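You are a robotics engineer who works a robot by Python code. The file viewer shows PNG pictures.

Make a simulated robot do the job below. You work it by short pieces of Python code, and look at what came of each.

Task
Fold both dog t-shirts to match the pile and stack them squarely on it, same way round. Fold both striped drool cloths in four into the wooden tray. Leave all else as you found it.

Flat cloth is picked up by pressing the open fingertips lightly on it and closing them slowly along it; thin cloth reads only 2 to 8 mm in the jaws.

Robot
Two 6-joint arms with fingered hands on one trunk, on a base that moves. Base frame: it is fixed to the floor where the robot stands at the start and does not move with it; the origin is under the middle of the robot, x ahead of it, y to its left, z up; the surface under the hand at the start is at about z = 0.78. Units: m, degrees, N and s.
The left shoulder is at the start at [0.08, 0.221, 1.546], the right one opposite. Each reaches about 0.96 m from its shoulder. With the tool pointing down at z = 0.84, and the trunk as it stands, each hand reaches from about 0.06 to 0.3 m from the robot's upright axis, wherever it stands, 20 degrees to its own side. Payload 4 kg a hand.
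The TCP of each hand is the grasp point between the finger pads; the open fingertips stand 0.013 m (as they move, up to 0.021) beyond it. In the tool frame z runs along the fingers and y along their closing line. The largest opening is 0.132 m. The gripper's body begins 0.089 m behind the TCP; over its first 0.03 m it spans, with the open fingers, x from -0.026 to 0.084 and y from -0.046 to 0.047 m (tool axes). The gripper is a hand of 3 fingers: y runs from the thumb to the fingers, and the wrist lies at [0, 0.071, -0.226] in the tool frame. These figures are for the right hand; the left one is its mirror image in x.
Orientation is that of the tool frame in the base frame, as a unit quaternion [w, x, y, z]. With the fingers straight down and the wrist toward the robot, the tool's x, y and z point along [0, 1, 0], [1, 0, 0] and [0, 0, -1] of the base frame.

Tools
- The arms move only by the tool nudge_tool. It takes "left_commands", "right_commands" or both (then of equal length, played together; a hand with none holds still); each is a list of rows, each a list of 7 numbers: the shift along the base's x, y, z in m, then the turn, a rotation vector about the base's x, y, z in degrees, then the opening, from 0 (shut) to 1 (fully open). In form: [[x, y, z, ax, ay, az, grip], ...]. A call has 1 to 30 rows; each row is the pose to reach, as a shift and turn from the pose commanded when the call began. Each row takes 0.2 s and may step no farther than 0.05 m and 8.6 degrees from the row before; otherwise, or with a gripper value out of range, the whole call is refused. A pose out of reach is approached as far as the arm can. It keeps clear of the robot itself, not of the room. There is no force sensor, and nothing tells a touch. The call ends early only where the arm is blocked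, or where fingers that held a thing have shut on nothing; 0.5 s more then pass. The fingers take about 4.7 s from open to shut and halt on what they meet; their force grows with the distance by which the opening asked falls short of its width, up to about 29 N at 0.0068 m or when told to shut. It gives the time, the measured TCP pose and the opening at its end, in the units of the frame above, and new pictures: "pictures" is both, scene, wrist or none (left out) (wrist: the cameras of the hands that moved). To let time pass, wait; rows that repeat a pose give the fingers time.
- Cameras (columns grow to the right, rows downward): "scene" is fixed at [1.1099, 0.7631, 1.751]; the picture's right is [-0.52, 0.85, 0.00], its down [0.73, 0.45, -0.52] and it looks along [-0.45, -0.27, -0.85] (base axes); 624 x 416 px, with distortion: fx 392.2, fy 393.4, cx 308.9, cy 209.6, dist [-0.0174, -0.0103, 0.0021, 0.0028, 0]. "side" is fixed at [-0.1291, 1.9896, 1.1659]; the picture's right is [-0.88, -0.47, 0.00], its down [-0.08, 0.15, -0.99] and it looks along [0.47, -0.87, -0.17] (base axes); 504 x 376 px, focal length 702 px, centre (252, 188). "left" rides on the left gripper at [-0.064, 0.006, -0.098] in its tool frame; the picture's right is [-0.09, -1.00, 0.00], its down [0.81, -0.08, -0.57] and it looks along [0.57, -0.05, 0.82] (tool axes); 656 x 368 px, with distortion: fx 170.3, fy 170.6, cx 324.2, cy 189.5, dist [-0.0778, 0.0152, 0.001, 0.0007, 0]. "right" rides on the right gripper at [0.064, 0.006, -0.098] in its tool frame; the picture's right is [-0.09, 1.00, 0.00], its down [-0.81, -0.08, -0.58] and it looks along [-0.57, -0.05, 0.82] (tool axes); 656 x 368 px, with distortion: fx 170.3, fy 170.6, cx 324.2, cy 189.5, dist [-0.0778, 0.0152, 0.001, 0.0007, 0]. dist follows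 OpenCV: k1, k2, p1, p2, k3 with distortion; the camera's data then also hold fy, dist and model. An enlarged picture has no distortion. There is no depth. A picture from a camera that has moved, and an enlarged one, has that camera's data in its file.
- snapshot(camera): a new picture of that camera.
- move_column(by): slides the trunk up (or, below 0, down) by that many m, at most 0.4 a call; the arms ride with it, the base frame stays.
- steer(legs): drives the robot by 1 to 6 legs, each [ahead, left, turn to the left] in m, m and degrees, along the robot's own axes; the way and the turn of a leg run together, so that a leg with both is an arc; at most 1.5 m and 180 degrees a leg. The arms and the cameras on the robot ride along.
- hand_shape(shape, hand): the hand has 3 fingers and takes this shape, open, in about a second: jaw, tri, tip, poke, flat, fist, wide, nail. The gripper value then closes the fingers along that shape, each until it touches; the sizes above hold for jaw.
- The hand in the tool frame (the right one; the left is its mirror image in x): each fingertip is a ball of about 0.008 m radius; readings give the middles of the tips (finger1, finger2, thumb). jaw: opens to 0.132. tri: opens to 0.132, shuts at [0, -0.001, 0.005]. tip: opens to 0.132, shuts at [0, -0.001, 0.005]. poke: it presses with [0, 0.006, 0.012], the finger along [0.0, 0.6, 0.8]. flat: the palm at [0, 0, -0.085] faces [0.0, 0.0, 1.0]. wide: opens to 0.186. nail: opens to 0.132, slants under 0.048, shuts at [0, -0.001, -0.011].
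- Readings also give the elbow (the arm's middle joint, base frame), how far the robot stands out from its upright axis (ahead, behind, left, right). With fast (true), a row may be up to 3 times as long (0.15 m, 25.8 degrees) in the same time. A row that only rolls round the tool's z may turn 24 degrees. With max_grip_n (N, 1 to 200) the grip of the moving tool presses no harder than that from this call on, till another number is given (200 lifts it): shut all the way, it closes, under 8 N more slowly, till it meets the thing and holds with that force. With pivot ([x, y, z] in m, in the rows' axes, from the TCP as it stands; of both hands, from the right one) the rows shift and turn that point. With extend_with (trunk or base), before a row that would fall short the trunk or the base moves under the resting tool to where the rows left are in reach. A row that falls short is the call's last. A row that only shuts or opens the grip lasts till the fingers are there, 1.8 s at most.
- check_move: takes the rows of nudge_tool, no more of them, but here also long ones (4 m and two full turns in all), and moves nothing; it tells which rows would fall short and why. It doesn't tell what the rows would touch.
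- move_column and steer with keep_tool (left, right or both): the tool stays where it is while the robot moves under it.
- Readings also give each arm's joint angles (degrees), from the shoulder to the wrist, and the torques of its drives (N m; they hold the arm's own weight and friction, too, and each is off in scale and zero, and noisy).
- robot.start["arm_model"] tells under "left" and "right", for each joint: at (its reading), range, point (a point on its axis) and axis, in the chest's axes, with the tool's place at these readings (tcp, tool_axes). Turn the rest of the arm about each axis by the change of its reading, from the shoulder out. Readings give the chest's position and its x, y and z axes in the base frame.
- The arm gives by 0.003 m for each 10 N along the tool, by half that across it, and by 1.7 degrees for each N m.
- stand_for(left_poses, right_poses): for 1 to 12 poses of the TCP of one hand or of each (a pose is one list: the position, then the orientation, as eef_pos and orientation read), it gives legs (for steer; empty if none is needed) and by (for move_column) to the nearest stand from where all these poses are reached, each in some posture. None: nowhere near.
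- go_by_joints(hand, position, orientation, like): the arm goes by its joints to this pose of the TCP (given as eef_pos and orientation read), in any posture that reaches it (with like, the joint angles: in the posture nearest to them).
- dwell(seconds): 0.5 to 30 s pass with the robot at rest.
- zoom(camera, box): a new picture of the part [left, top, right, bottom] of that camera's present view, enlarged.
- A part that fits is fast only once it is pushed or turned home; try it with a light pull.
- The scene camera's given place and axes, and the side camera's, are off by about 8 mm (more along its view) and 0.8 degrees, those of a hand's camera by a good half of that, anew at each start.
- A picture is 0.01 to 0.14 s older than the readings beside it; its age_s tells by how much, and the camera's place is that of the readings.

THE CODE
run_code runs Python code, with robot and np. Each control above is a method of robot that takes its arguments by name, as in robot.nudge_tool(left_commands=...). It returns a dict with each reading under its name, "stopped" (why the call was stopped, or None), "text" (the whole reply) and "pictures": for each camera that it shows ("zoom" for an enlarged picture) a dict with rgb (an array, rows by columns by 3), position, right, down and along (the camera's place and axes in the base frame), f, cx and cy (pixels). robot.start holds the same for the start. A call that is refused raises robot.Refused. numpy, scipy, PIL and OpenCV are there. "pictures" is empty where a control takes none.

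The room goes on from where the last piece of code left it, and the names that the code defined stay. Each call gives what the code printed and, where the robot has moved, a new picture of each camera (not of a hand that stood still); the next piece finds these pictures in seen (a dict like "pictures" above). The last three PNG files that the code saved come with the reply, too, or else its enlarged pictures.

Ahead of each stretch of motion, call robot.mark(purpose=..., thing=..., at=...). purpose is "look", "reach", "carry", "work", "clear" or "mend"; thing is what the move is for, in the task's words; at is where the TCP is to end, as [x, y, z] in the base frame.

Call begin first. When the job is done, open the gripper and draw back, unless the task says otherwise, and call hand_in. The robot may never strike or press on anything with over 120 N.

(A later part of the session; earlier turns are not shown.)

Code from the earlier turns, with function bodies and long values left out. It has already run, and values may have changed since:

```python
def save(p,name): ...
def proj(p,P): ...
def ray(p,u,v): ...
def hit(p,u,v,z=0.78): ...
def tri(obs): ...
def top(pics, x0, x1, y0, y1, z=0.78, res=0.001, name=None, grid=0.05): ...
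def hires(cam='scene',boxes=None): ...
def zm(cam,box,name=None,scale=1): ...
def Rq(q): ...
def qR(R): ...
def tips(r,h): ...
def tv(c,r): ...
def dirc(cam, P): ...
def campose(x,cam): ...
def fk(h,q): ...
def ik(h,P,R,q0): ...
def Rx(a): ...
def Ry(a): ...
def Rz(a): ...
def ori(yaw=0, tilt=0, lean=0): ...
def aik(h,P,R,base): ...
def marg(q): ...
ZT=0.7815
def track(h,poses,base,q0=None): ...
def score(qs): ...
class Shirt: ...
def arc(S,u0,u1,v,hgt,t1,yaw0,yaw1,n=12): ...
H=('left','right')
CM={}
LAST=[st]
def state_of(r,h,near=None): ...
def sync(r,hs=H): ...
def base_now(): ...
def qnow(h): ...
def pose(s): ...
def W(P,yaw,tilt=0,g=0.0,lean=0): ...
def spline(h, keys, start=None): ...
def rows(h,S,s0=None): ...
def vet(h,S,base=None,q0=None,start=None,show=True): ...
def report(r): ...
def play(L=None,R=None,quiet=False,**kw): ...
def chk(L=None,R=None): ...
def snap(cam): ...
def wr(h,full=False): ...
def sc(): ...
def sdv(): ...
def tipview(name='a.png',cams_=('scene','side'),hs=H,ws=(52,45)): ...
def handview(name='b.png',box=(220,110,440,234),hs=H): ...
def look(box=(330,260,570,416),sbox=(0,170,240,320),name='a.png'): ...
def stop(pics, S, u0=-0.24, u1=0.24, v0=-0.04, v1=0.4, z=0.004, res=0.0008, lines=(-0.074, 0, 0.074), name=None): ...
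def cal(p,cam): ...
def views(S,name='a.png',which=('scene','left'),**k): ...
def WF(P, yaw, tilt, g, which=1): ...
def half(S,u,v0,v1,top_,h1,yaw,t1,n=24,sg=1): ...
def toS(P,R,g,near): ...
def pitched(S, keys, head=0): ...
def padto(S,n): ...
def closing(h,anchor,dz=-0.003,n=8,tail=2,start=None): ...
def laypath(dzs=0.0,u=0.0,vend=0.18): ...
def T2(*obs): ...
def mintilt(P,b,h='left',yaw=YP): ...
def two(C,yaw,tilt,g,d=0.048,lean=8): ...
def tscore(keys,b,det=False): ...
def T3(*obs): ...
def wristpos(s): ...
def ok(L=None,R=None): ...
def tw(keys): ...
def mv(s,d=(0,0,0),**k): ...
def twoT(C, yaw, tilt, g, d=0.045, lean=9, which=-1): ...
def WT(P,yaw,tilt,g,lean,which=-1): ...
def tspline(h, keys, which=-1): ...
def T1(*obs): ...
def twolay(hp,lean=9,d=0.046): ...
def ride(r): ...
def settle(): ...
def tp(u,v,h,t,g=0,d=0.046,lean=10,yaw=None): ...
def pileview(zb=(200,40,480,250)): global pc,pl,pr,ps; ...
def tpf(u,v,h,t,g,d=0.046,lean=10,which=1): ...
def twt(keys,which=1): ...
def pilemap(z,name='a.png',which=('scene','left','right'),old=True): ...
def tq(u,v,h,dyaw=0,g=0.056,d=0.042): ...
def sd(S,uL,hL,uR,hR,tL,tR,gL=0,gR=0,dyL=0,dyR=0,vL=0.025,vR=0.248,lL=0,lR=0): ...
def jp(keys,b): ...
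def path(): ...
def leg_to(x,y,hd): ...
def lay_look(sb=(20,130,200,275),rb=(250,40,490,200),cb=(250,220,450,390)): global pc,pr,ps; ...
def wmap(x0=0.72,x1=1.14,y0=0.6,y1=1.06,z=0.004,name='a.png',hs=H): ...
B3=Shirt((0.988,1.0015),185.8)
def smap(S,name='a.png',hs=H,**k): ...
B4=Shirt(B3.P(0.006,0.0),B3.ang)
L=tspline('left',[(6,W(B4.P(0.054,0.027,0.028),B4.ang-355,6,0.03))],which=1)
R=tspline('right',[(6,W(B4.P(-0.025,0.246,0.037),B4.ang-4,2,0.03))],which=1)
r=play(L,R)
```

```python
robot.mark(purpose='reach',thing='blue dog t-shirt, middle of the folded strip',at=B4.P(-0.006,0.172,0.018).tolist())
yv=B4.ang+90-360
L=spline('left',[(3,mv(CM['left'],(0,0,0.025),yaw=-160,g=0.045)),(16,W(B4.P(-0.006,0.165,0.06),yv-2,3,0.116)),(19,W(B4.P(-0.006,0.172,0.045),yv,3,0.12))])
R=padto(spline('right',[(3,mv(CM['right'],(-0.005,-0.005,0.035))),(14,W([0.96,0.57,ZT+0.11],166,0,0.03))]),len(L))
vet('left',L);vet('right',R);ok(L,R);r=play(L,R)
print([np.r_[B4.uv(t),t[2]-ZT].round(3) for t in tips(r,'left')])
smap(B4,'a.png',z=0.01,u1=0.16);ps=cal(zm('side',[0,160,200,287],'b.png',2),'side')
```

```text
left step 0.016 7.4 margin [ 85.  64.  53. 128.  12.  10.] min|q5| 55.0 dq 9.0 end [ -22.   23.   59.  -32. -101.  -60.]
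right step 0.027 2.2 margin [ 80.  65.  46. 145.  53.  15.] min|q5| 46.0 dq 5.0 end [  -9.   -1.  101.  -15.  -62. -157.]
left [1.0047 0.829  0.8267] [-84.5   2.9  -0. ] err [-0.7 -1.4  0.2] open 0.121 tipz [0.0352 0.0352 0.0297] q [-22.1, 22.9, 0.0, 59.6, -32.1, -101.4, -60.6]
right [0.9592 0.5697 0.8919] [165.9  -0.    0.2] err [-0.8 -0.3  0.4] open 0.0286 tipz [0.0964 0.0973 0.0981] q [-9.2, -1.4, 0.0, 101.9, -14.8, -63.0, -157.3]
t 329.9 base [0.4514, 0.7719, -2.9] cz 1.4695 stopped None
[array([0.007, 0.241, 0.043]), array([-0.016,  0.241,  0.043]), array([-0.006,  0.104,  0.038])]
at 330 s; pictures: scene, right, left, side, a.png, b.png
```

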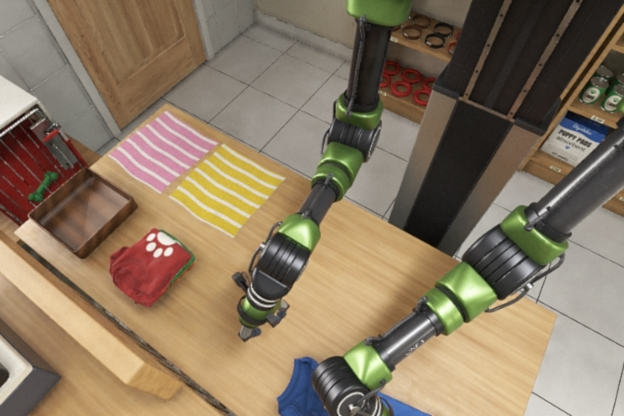

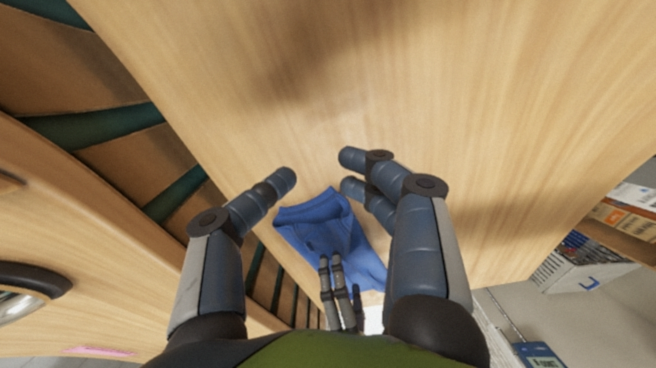

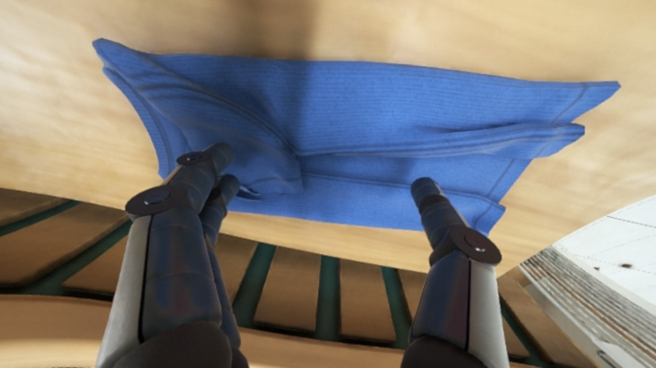

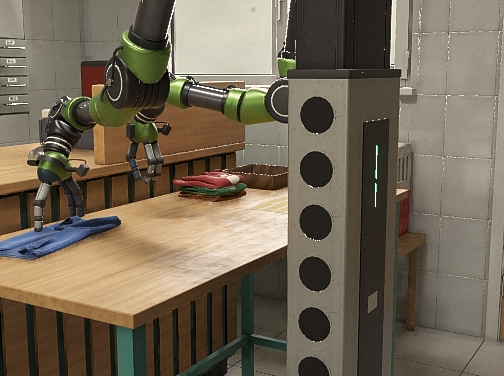

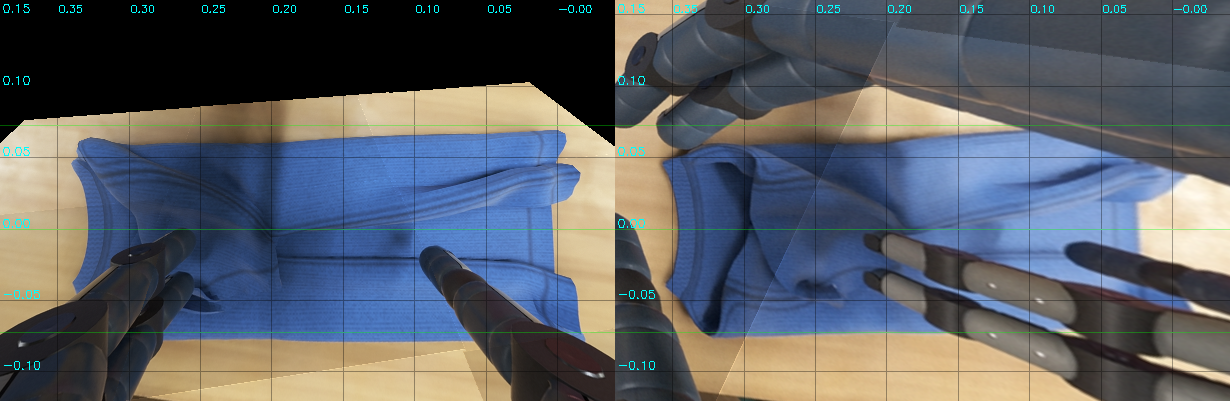

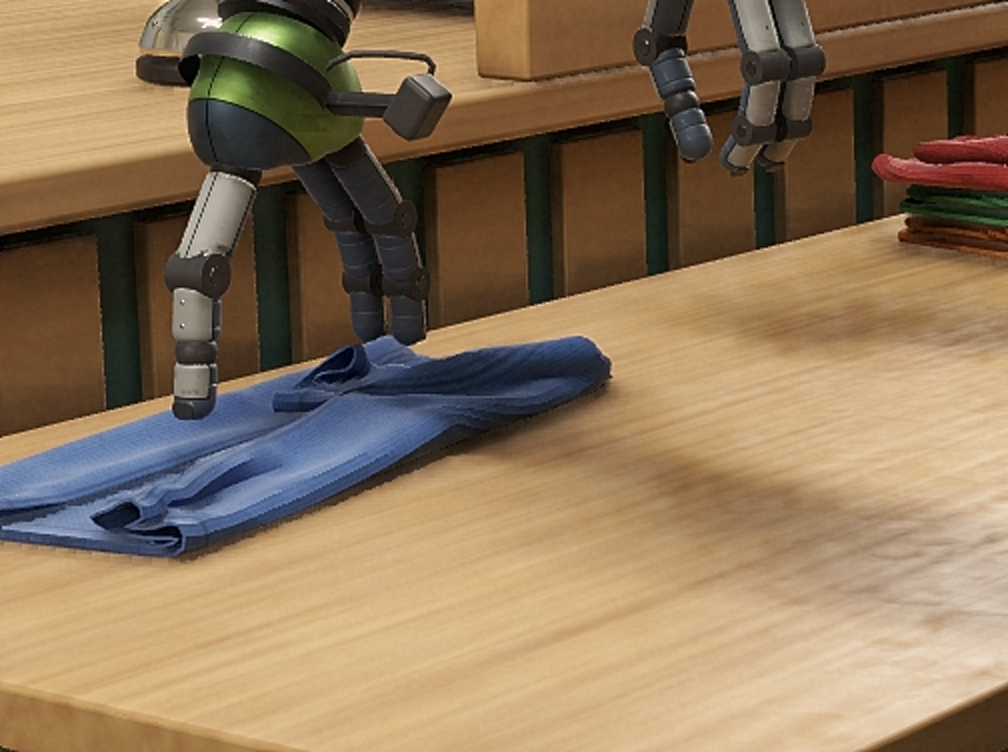

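```python
L=spline('left',[(7,W(B4.P(-0.006,0.172,0.0175),yv,3,0.12))])
r=play(L)
robot.mark(purpose='carry',thing='blue dog t-shirt, slide it round collar toward the robot',at=[0.76,0.775,ZT+0.0175])
r=robot.steer(legs=[[-0.14,0,0]]);ride(r);report(r)
c=CM['left'];print(c)
L=spline('left',[(20,W([0.755,0.785,c[2]],-182.5,3,0.12))])
vet('left',L);chk(L)
smap(Shirt(B4.o+(c[:2]-B4.P(-0.006,0.172)[:2]),B4.ang),'a.png',z=0.01,u1=0.16,hs=('left','scene'))
```

```text
left [1.0049 0.8302 0.7994] [-84.5   2.9   0.1] err [-0.5 -0.2  0.4] open 0.121 tipz [0.0079 0.0079 0.0024] q [-22.0, 24.6, 0.0, 52.3, -31.6, -96.5, -57.7]
right [0.9597 0.5704 0.8914] [165.9  -0.    0.2] err [-0.3  0.4 -0.1] open 0.0286 tipz [0.0959 0.0968 0.0976] q [-9.3, -1.3, 0.0, 101.7, -14.9, -62.9, -157.2]
t 331.9 base [0.4514, 0.7719, -2.9] cz 1.4695 stopped None
left [0.8657 0.8379 0.7993] [-84.4   2.9  -0. ] err [-0.5 -0.2  0.4] open 0.12 tipz [0.0078 0.0078 0.0022] q [-22.0, 24.5, 0.0, 52.4, -31.6, -96.5, -57.7]
right [0.8211 0.5782 0.8919] [166.   -0.    0.2] err [-0.3  0.4 -0.1] open 0.0286 tipz [0.0964 0.0973 0.0981] q [-9.3, -1.3, 0.0, 101.8, -14.9, -63.0, -157.2]
t 334.2 base [0.3106, 0.7792, -2.8] cz 1.4695 stopped None
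[  0.86618168   0.83808052   0.7989     -84.08288684   3.
   0.           0.12      ]
left step 0.009 7.4 margin [ 75.  64.  48. 126.  19.  33.] min|q5| 55.0 dq 6.0 end [ -32.   -2.   88.  -23.  -55. -139.]
every row is in reach
left fingertips at the last pose, as now bent (base frame): [[0.687, 0.8, 0.798], [0.686, 0.776, 0.798], [0.823, 0.781, 0.792]]
at 334 s; pictures: scene, right, left, side, a.png
```

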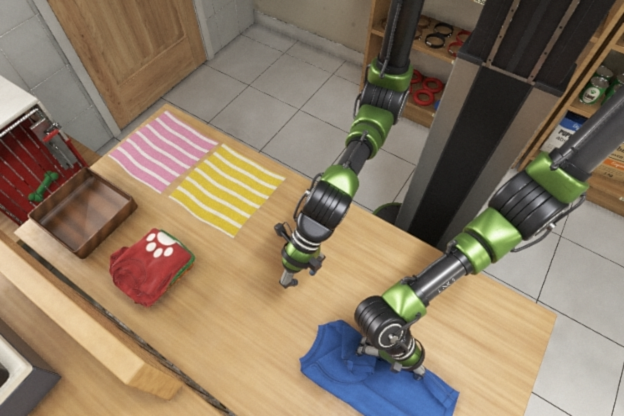

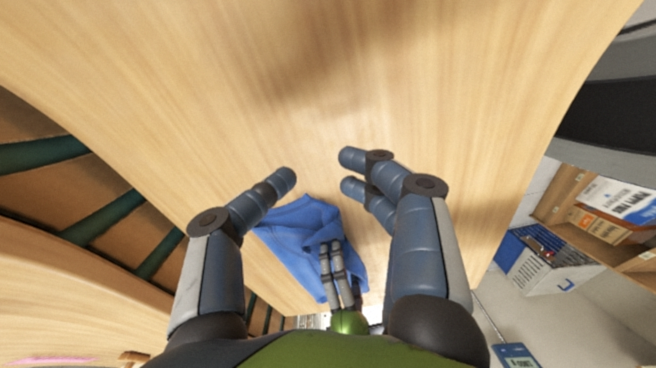

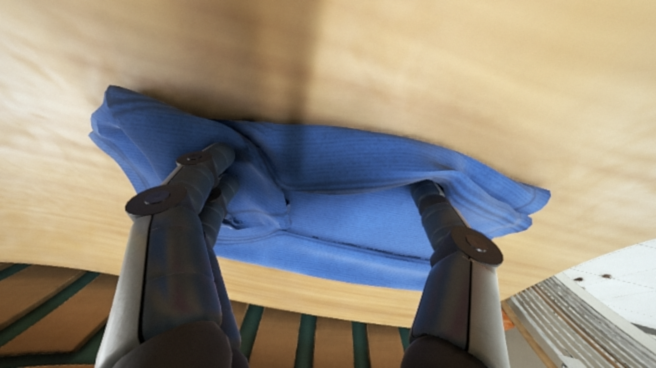

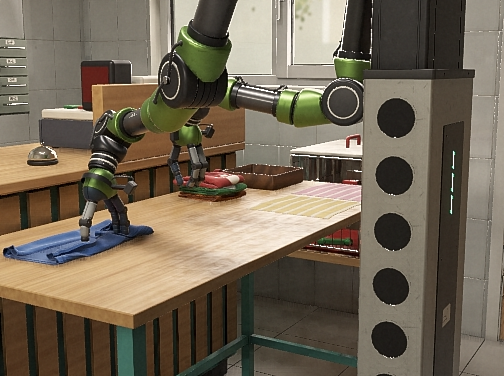

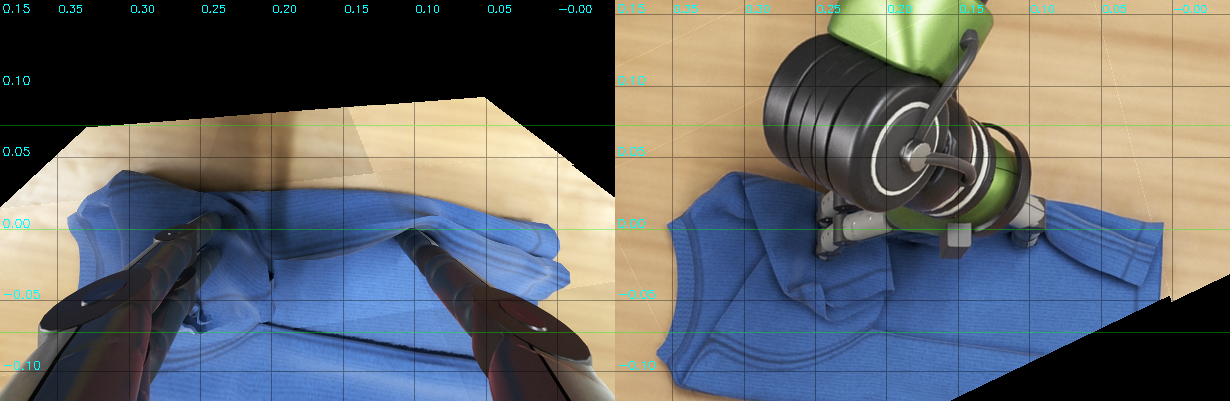

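```python
pc=cal(zm('scene',[290,300,470,416],'a.png',2),'scene');ps=cal(zm('side',[0,180,170,290],'b.png',2),'side');pl=cal(zm('left',[70,50,580,336],'c.png',2),'left')
```

```text
at 334 s; pictures: a.png, b.png, c.png
```

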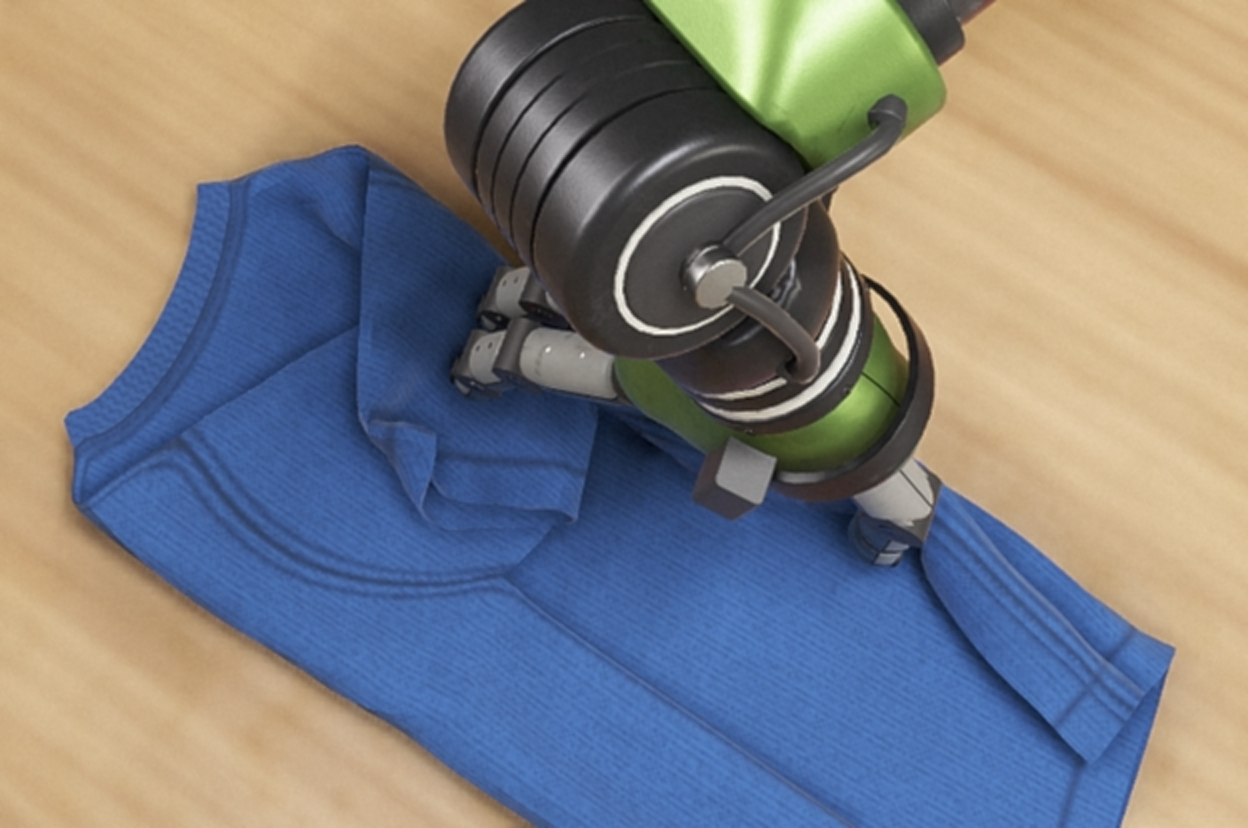

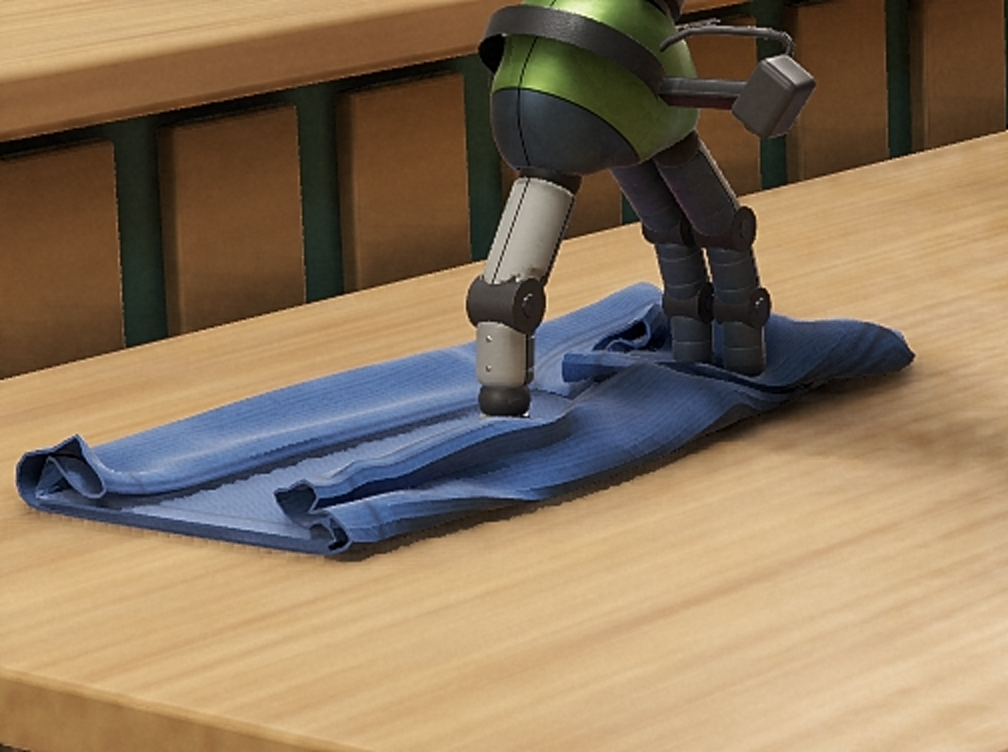

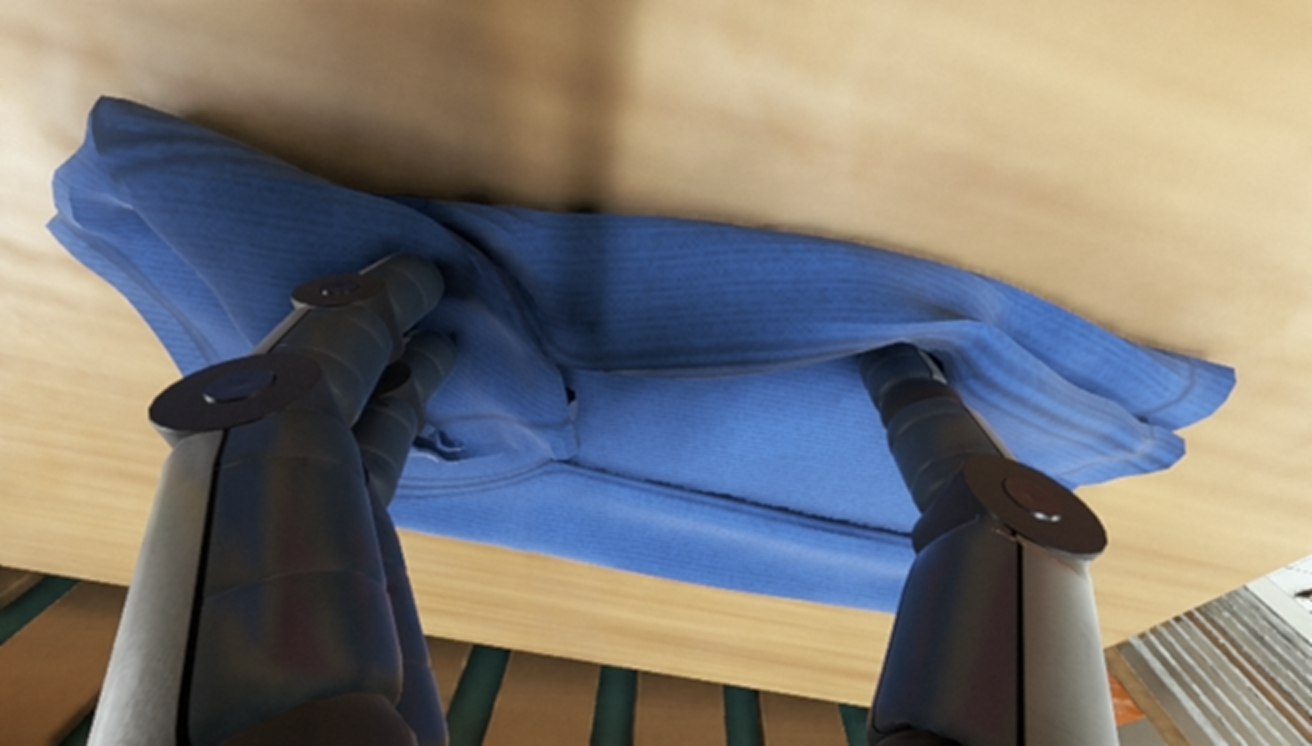

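```python
B5=Shirt(B4.o+(c[:2]-B4.P(-0.006,0.172)[:2]),B4.ang)
ca=B5.P(-0.089,0.36)[:2];cb=B5.P(0.003,0.353)[:2]
pA=hit(pc,33,211,ZT+0.006);pB=hit(pc,99,93,ZT+0.006);hB=hit(pc,587,324,ZT+0.01);print(pA,pB,hB)
cc=(pA+pB)[:2]/2
B5=Shirt(B5.P(-0.069,0.008),181.0)
print(B5.uv(pA),B5.uv(pB),B5.uv(hB),B5.uv(CM['left']),[B5.uv(t) for t in tips(LAST[0],'left')])
smap(B5,'a.png',z=0.008,u1=0.13,hs=('left','scene'))
```

```text
[0.96650381 0.65883721 0.7875    ] [0.8751608  0.65647594 0.7875    ] [0.83917559 1.00183902 0.7915    ]
[-0.04812274  0.34966341] [0.04324757 0.35043016] [0.07319988 0.00449165] [0.04905588 0.16869653] [array([0.0559095 , 0.23779081]), array([0.03269329, 0.23581408]), array([0.05454866, 0.10074681])]
at 334 s; pictures: a.png
```

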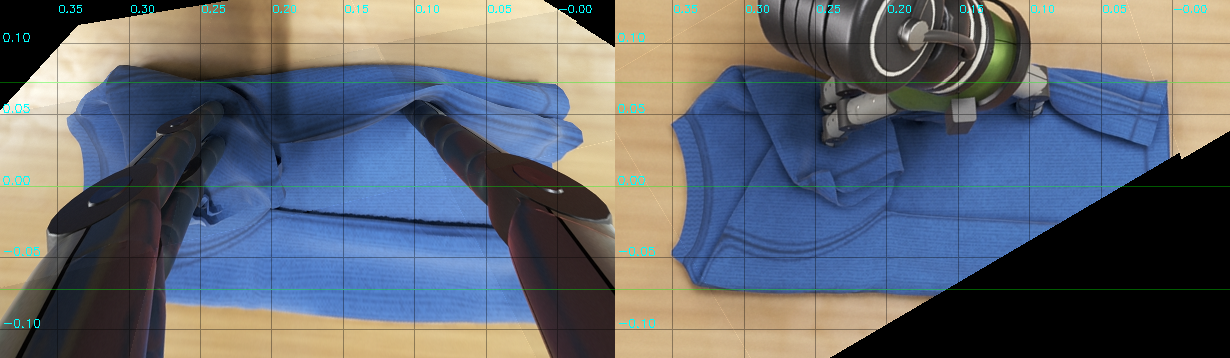

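```python
robot.mark(purpose='mend',thing='blue dog t-shirt, roll the near fold back and press firmly',at=B5.P(0.0095,0.1695,0.0127).tolist())
L=spline('left',[(7,W(B5.P(0.0095,0.1695,0.0178),-99.5,3,0.12)),(10,W(B5.P(0.0095,0.1695,0.0127),-99.5,2,0.12))])
vet('left',L);ok(L);r=play(L);print(r['left_fingertips'])
smap(B5,'a.png',z=0.008,u1=0.13,hs=('left','scene'));ps=cal(zm('side',[0,180,170,290],'b.png',2),'side')
```

```text
left step 0.008 3.3 margin [ 85.  91.  36. 127.  19. 104.] min|q5| 83.0 dq 3.0 end [-21.  32.  38. -37. -83. -67.]
left [0.9052 0.8376 0.7968] [-99.8   2.2   0.2] err [-0.5 -0.4  2.6] open 0.12 tipz [0.0044 0.0045 0.0005] q [-21.2, 30.3, 0.0, 42.2, -36.7, -84.3, -68.1]
right [0.8206 0.5781 0.892 ] [166.   -0.    0.2] err [-0.8  0.3  0. ] open 0.0286 tipz [0.0965 0.0974 0.0982] q [-9.3, -1.3, 0.0, 101.8, -14.9, -63.0, -157.2]
t 336.5 base [0.3106, 0.7792, -2.8] cz 1.4696 stopped None
[[-0.0119, 0.068, 0.0054], [0.0114, 0.0679, 0.0054], [0.0005, -0.0686, 0.0042]]
at 337 s; pictures: scene, left, side, a.png, b.png
```

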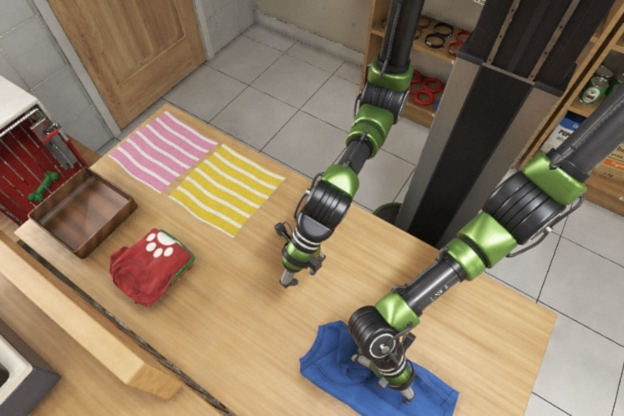

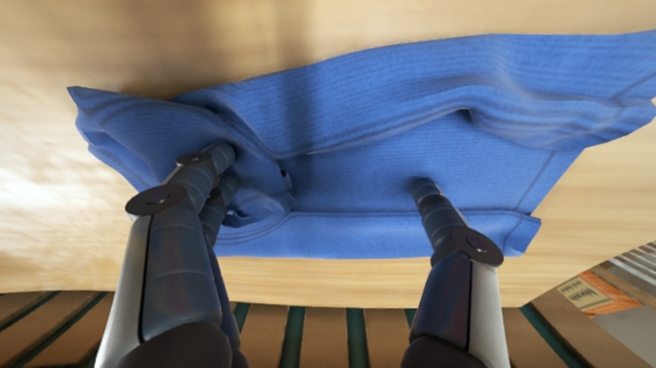

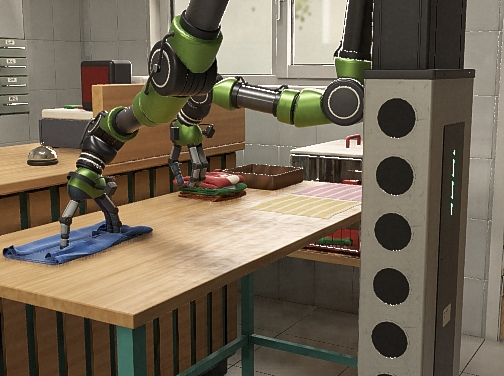

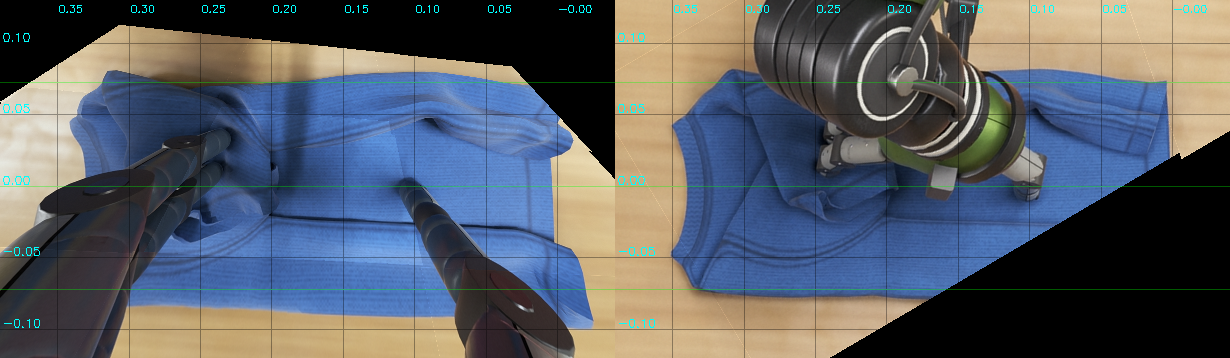

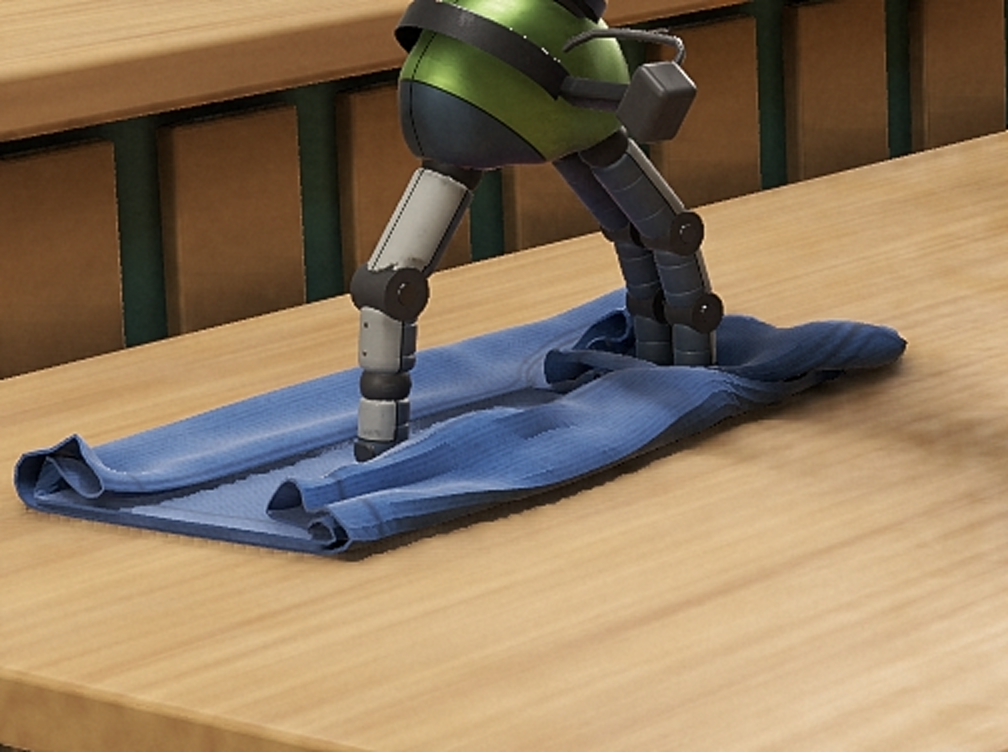

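```python
robot.mark(purpose='carry',thing='blue dog t-shirt, slide it round collar toward the robot',at=[0.755,0.79,ZT+0.013])
c0=CM['left'].copy();rel=B5.uv(c0);dya=B5.ang-c0[3]
def frame_of(s):
    S=Shirt((0,0),s[3]+dya);S.o=s[:2]-rel[0]*S.u-rel[1]*S.v;return S
L=spline('left',[(8,W([0.855,0.822,c0[2]],-129,2,0.12))])
vet('left',L);ok(L);r=play(L)
smap(frame_of(CM['left']),'a.png',z=0.008,u1=0.13,hs=('left','scene'))
```

```text
left step 0.01 5.4 margin [ 82.  82.  36. 125.  32.  80.] min|q5| 75.0 dq 5.0 end [-25.  16.  64. -39. -75. -92.]
left [0.8557 0.8218 0.7966] [-128.9    1.8    0.3] err [ 0.7 -0.2  2.4] open 0.1203 tipz [0.0038 0.0039 0.0007] q [-25.5, 15.4, 0.0, 65.3, -38.8, -75.8, -92.3]
right [0.8209 0.5782 0.8919] [166.   -0.    0.2] err [-0.5  0.4 -0.1] open 0.0286 tipz [0.0964 0.0973 0.0981] q [-9.3, -1.3, 0.0, 101.7, -14.9, -63.0, -157.2]
t 338.7 base [0.3106, 0.7792, -2.8] cz 1.4695 stopped None
at 339 s; pictures: scene, left, side, a.png
```

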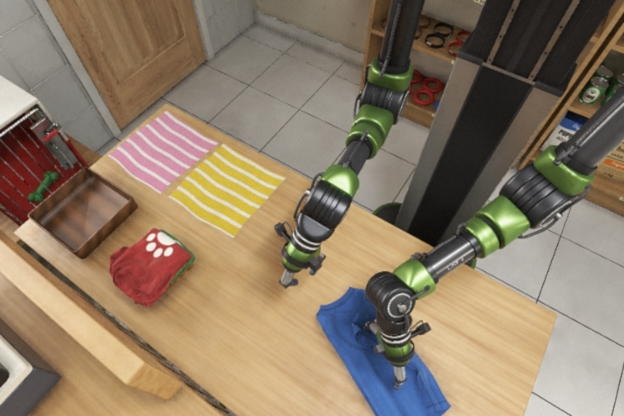

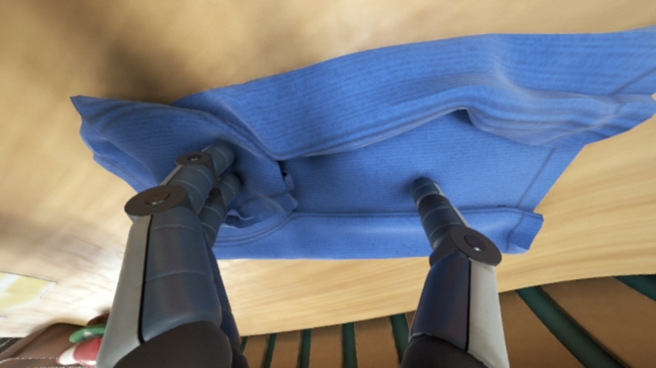

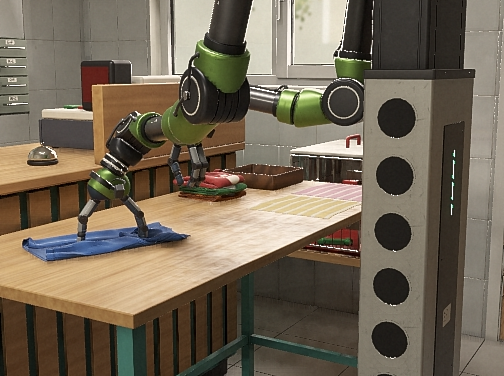

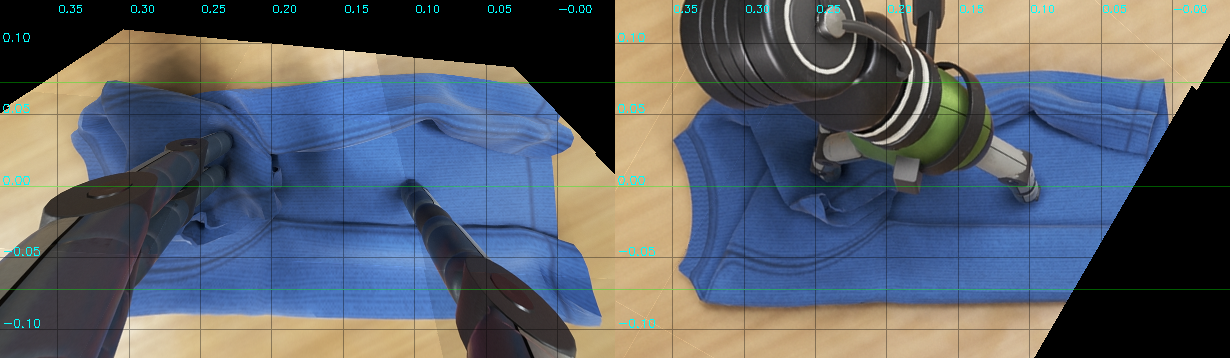

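```python
L=spline('left',[(14,W([0.755,0.79,c0[2]],-194.5,2,0.12))])
vet('left',L);ok(L);r=play(L)
B6=frame_of(CM['left']);print(B6.o,B6.ang)
smap(B6,'a.png',z=0.008,u1=0.13,hs=('left','scene'));ps=cal(zm('side',[40,170,240,300],'b.png',2),'side')
```

```text
left step 0.011 7.0 margin [ 77.  62.  59. 125.  40.  17.] min|q5| 48.0 dq 7.0 end [ -30.   -4.   88.  -15.  -48. -155.]
left [0.7554 0.7895 0.7969] [-194.6    1.9   -0. ] err [ 0.4 -0.5  2.7] open 0.1197 tipz [0.0042 0.0042 0.001 ] q [-30.2, -4.3, 0.0, 89.3, -15.0, -49.2, -155.4]
right [0.821  0.5783 0.8919] [166.   -0.    0.2] err [-0.4  0.5 -0.1] open 0.0286 tipz [0.0964 0.0973 0.0981] q [-9.3, -1.2, 0.0, 101.6, -14.9, -63.0, -157.2]
t 342.1 base [0.3106, 0.7792, -2.8] cz 1.4695 stopped None
[0.92342442 0.76869942] 86.0
at 342 s; pictures: scene, left, side, a.png, b.png
```

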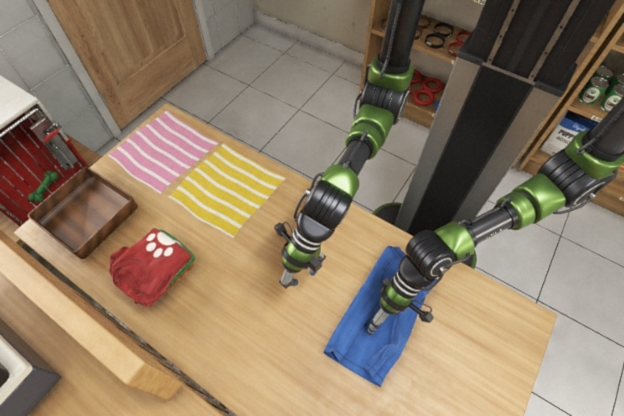

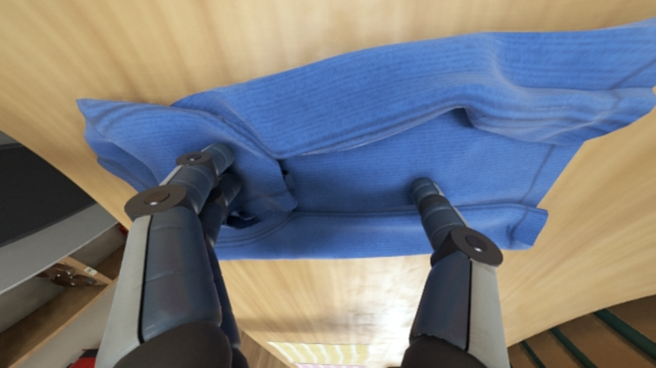

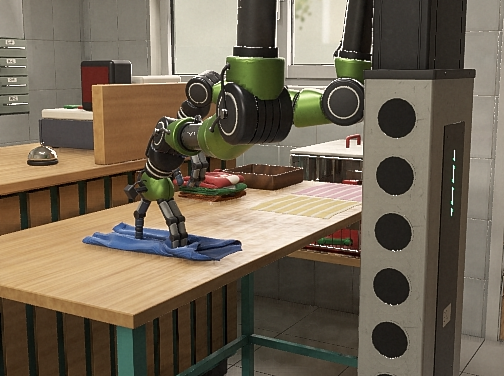

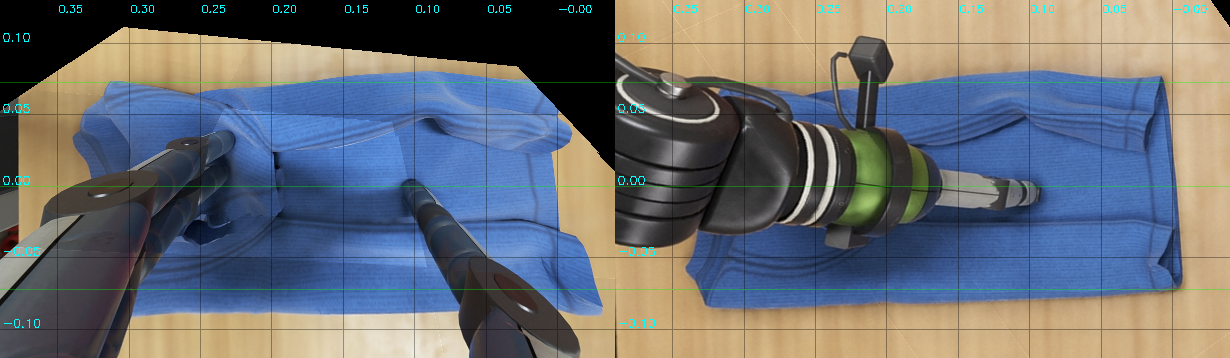

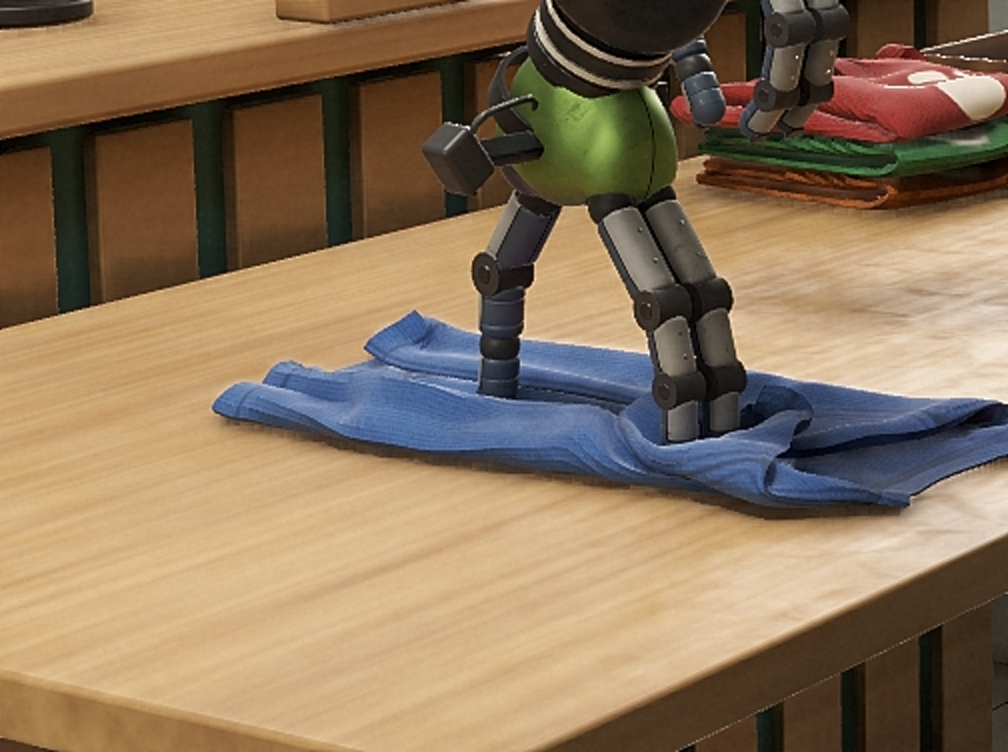

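```python
B7=Shirt(B6.P(0.001,0.001),88.5)
def hp(S,v,h,t,g=0,d=0.054,lean=8,u=0,dy=0): return two(S.P(u,v,h),S.ang+90+dy,t,g,d,lean)
robot.mark(purpose='reach',thing='blue dog t-shirt, hem corners',at=B7.P(0.054,0.012,0.012).tolist())
e=hp(B7,0.02,0.065,-4,0.032)
L=spline('left',[(4,mv(CM['left'],(0,0.002,0.045),g=0.105)),(18,e[0])])
R=spline('right',[(4,mv(CM['right'],(0.015,0.015,0))),(18,e[1])])
vet('left',L);vet('right',R);ok(L,R);r=play(L,R)
smap(B7,'a.png',z=0.008,u0=-0.13,u1=0.13,hs=('left','right'));smap(B7,'c.png',z=0.008,u0=-0.13,u1=0.13,hs=('scene',));ps=cal(zm('side',[50,170,270,310],'b.png',2),'side')
```

```text
left step 0.016 1.8 margin [ 77.  61.  50. 149.  59.  13.] min|q5| 45.0 dq 3.0 end [ -15.    9.   80.   -9.  -45. -156.]
right step 0.014 1.6 margin [ 87.  65.  46. 148.  52.  14.] min|q5| 45.0 dq 2.0 end [ -20.   12.   77.  -10.  -45. -154.]
left [0.9033 0.8245 0.847 ] [-181.9   -4.     7.7] err [-0.6  0.2  0.5] open 0.0301 tipz [0.0489 0.0525 0.056 ] q [-15.7, 8.7, 0.0, 81.2, -8.4, -45.9, -156.9]
right [0.9007 0.7166 0.846 ] [178.2  -3.9  -7.7] err [-0.4  0.3 -0.5] open 0.0302 tipz [0.0473 0.0509 0.0545] q [-20.3, 11.3, 0.0, 77.7, -11.3, -45.5, -152.9]
t 346.3 base [0.3106, 0.7792, -2.8] cz 1.4695 stopped None
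at 346 s; pictures: scene, right, left, side, a.png, c.png, b.png
```

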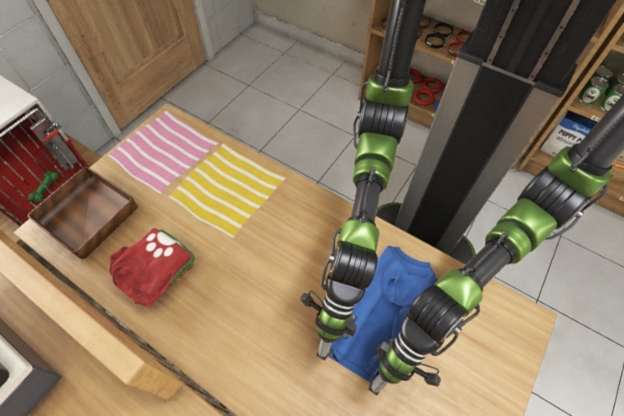

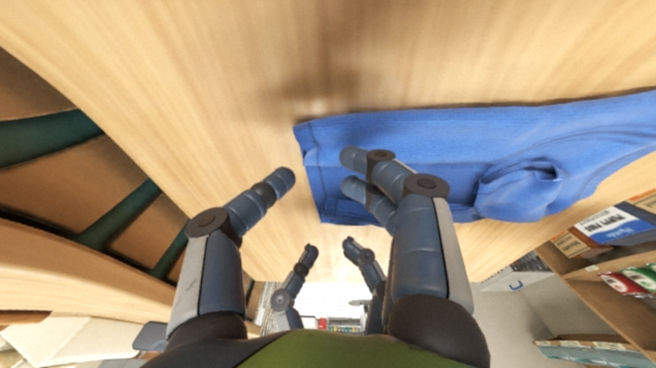

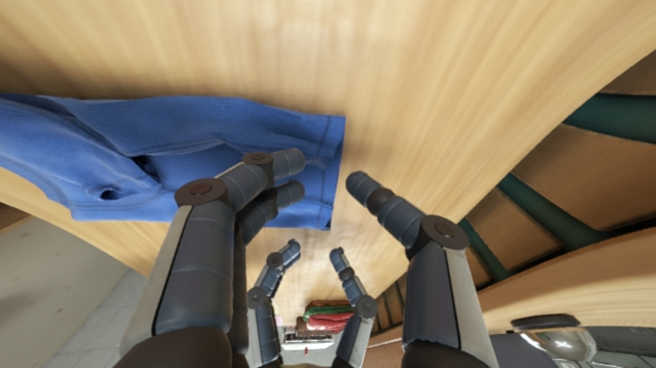

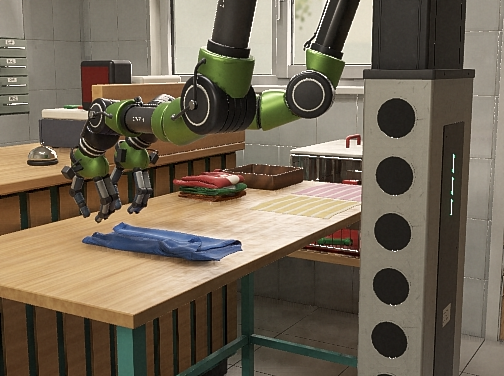

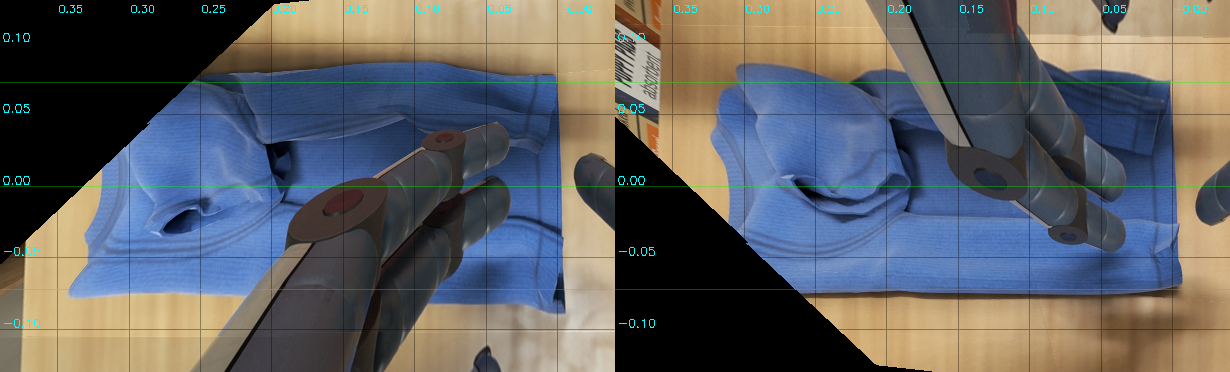

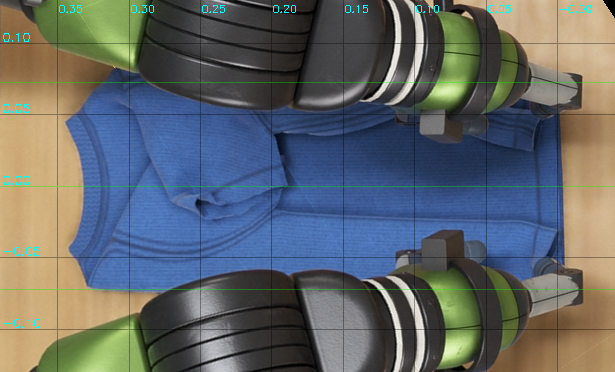

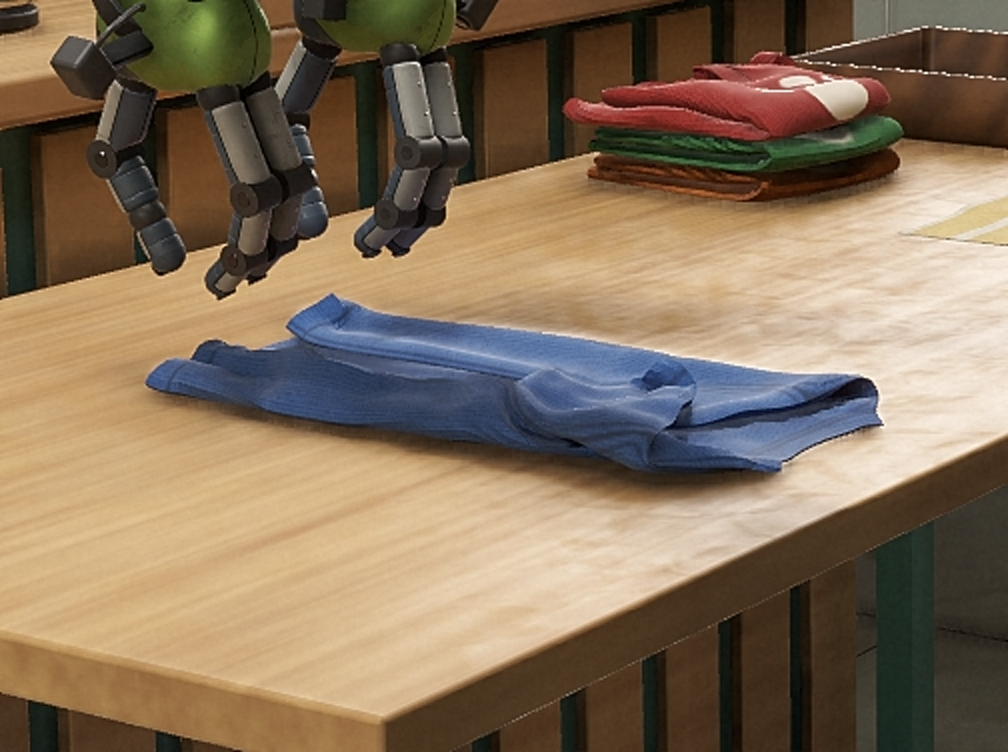

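```python
k=dict(d=0.052,lean=5,u=0.002)
e1=hp(B7,0.012,0.035,2,0.03,**k);e2=hp(B7,0.012,0.0135,3,0.03,**k)
e2=(mv(e2[0],np.r_[0.001*B7.v,0]),mv(e2[1],np.r_[-0.003*B7.v,0]))
L,R=tw([(4,e1),(9,e2)])
CL=closing('left',-1,start=L[-1]);CR=closing('right',-1,start=R[-1])
vet('left',np.vstack([L,CL]));vet('right',np.vstack([R,CR]));ok(np.vstack([L,CL]),np.vstack([R,CR]))
r=play(L,R);handview('a.png')
r=play(CL,CR)
for h in H: print(r[h+'_fingertips'],B7.uv(CM[h]))
handview('b.png')
robot.mark(purpose='work',thing='blue dog t-shirt, fold hem up to collar',at=B7.P(0.054,0.305,0.04).tolist())
L,R=tw([(3,hp(B7,0.037,0.026,1,**k)),(7,hp(B7,0.055,0.06,-4,**k))])
vet('left',L);vet('right',R);ok(L,R);r=play(L,R);handview('c.png',box=(150,40,510,242))
```

```text
left step 0.01 2.3 margin [ 91.  75.  60. 154.  69.  15.] min|q5| 43.0 dq 4.0 end [ -16.   14.   67.  -10.  -44. -156.]
right step 0.01 2.3 margin [ 86.  78.  55. 152.  69.  18.] min|q5| 41.0 dq 4.0 end [ -21.   17.   61.  -12.  -42. -153.]
left [0.9107 0.8245 0.797 ] [-181.7    2.8    5.1] err [-0.2  0.4  2. ] open 0.0312 tipz [0.0021 0.0045 0.0025] q [-15.6, 16.2, 0.0, 64.2, -8.9, -43.6, -157.2]
right [0.9118 0.7208 0.7971] [178.2   3.3  -4.7] err [-0.4  0.8  2.1] open 0.0298 tipz [0.0028 0.0048 0.0021] q [-20.4, 20.6, 0.0, 57.9, -11.6, -42.8, -153.1]
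t 348.8 base [0.3106, 0.7792, -2.8] cz 1.4696 stopped None
left [0.892  0.8242 0.7952] [-181.7    2.6    5.1] err [ 0.6 -0.5  3.2] open 0.0106 tipz [0.0025 0.0042 0.0052] q [-16.4, 13.0, 0.0, 68.3, -9.5, -44.4, -156.3]
right [0.8938 0.721  0.795 ] [178.3   2.9  -4.7] err [1.1 0.6 3. ] open 0.0099 tipz [0.0025 0.0037 0.0051] q [-21.1, 17.1, 0.0, 62.6, -12.2, -43.8, -152.3]
t 351.0 base [0.3107, 0.7792, -2.8] cz 1.4695 stopped None
[[-0.0118, 0.0075, 0.0025], [0.0122, 0.0079, 0.003], [0.0, -0.0067, 0.0002]] [0.05408907 0.0324998 ]
[[0.0117, 0.0069, 0.0024], [-0.0121, 0.0072, 0.0032], [0.0005, -0.0062, 0.0]] [-0.05008907  0.0284998 ]
left step 0.013 1.7 margin [ 89.  70.  62. 150.  68.  16.] min|q5| 44.0 dq 4.0 end [ -18.    4.   85.  -14.  -47. -153.]
right step 0.013 1.7 margin [ 84.  73.  59. 148.  68.  19.] min|q5| 42.0 dq 5.0 end [ -23.    7.   82.  -16.  -47. -149.]
left [0.8687 0.8252 0.8419] [-182.    -3.8    5. ] err [-0.2  0.   0.4] open 0.0088 tipz [0.047  0.0496 0.0517] q [-18.5, 4.2, 0.0, 86.1, -13.5, -47.9, -153.5]
right [0.866  0.7219 0.8415] [178.4  -3.7  -5. ] err [-0.2  0.7  0. ] open 0.0094 tipz [0.0481 0.0494 0.0522] q [-23.6, 7.0, 0.0, 82.7, -16.1, -48.0, -149.4]
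t 353.9 base [0.3106, 0.7792, -2.8] cz 1.4695 stopped None
at 354 s; pictures: scene, right, left, side, a.png, b.png, c.png
```

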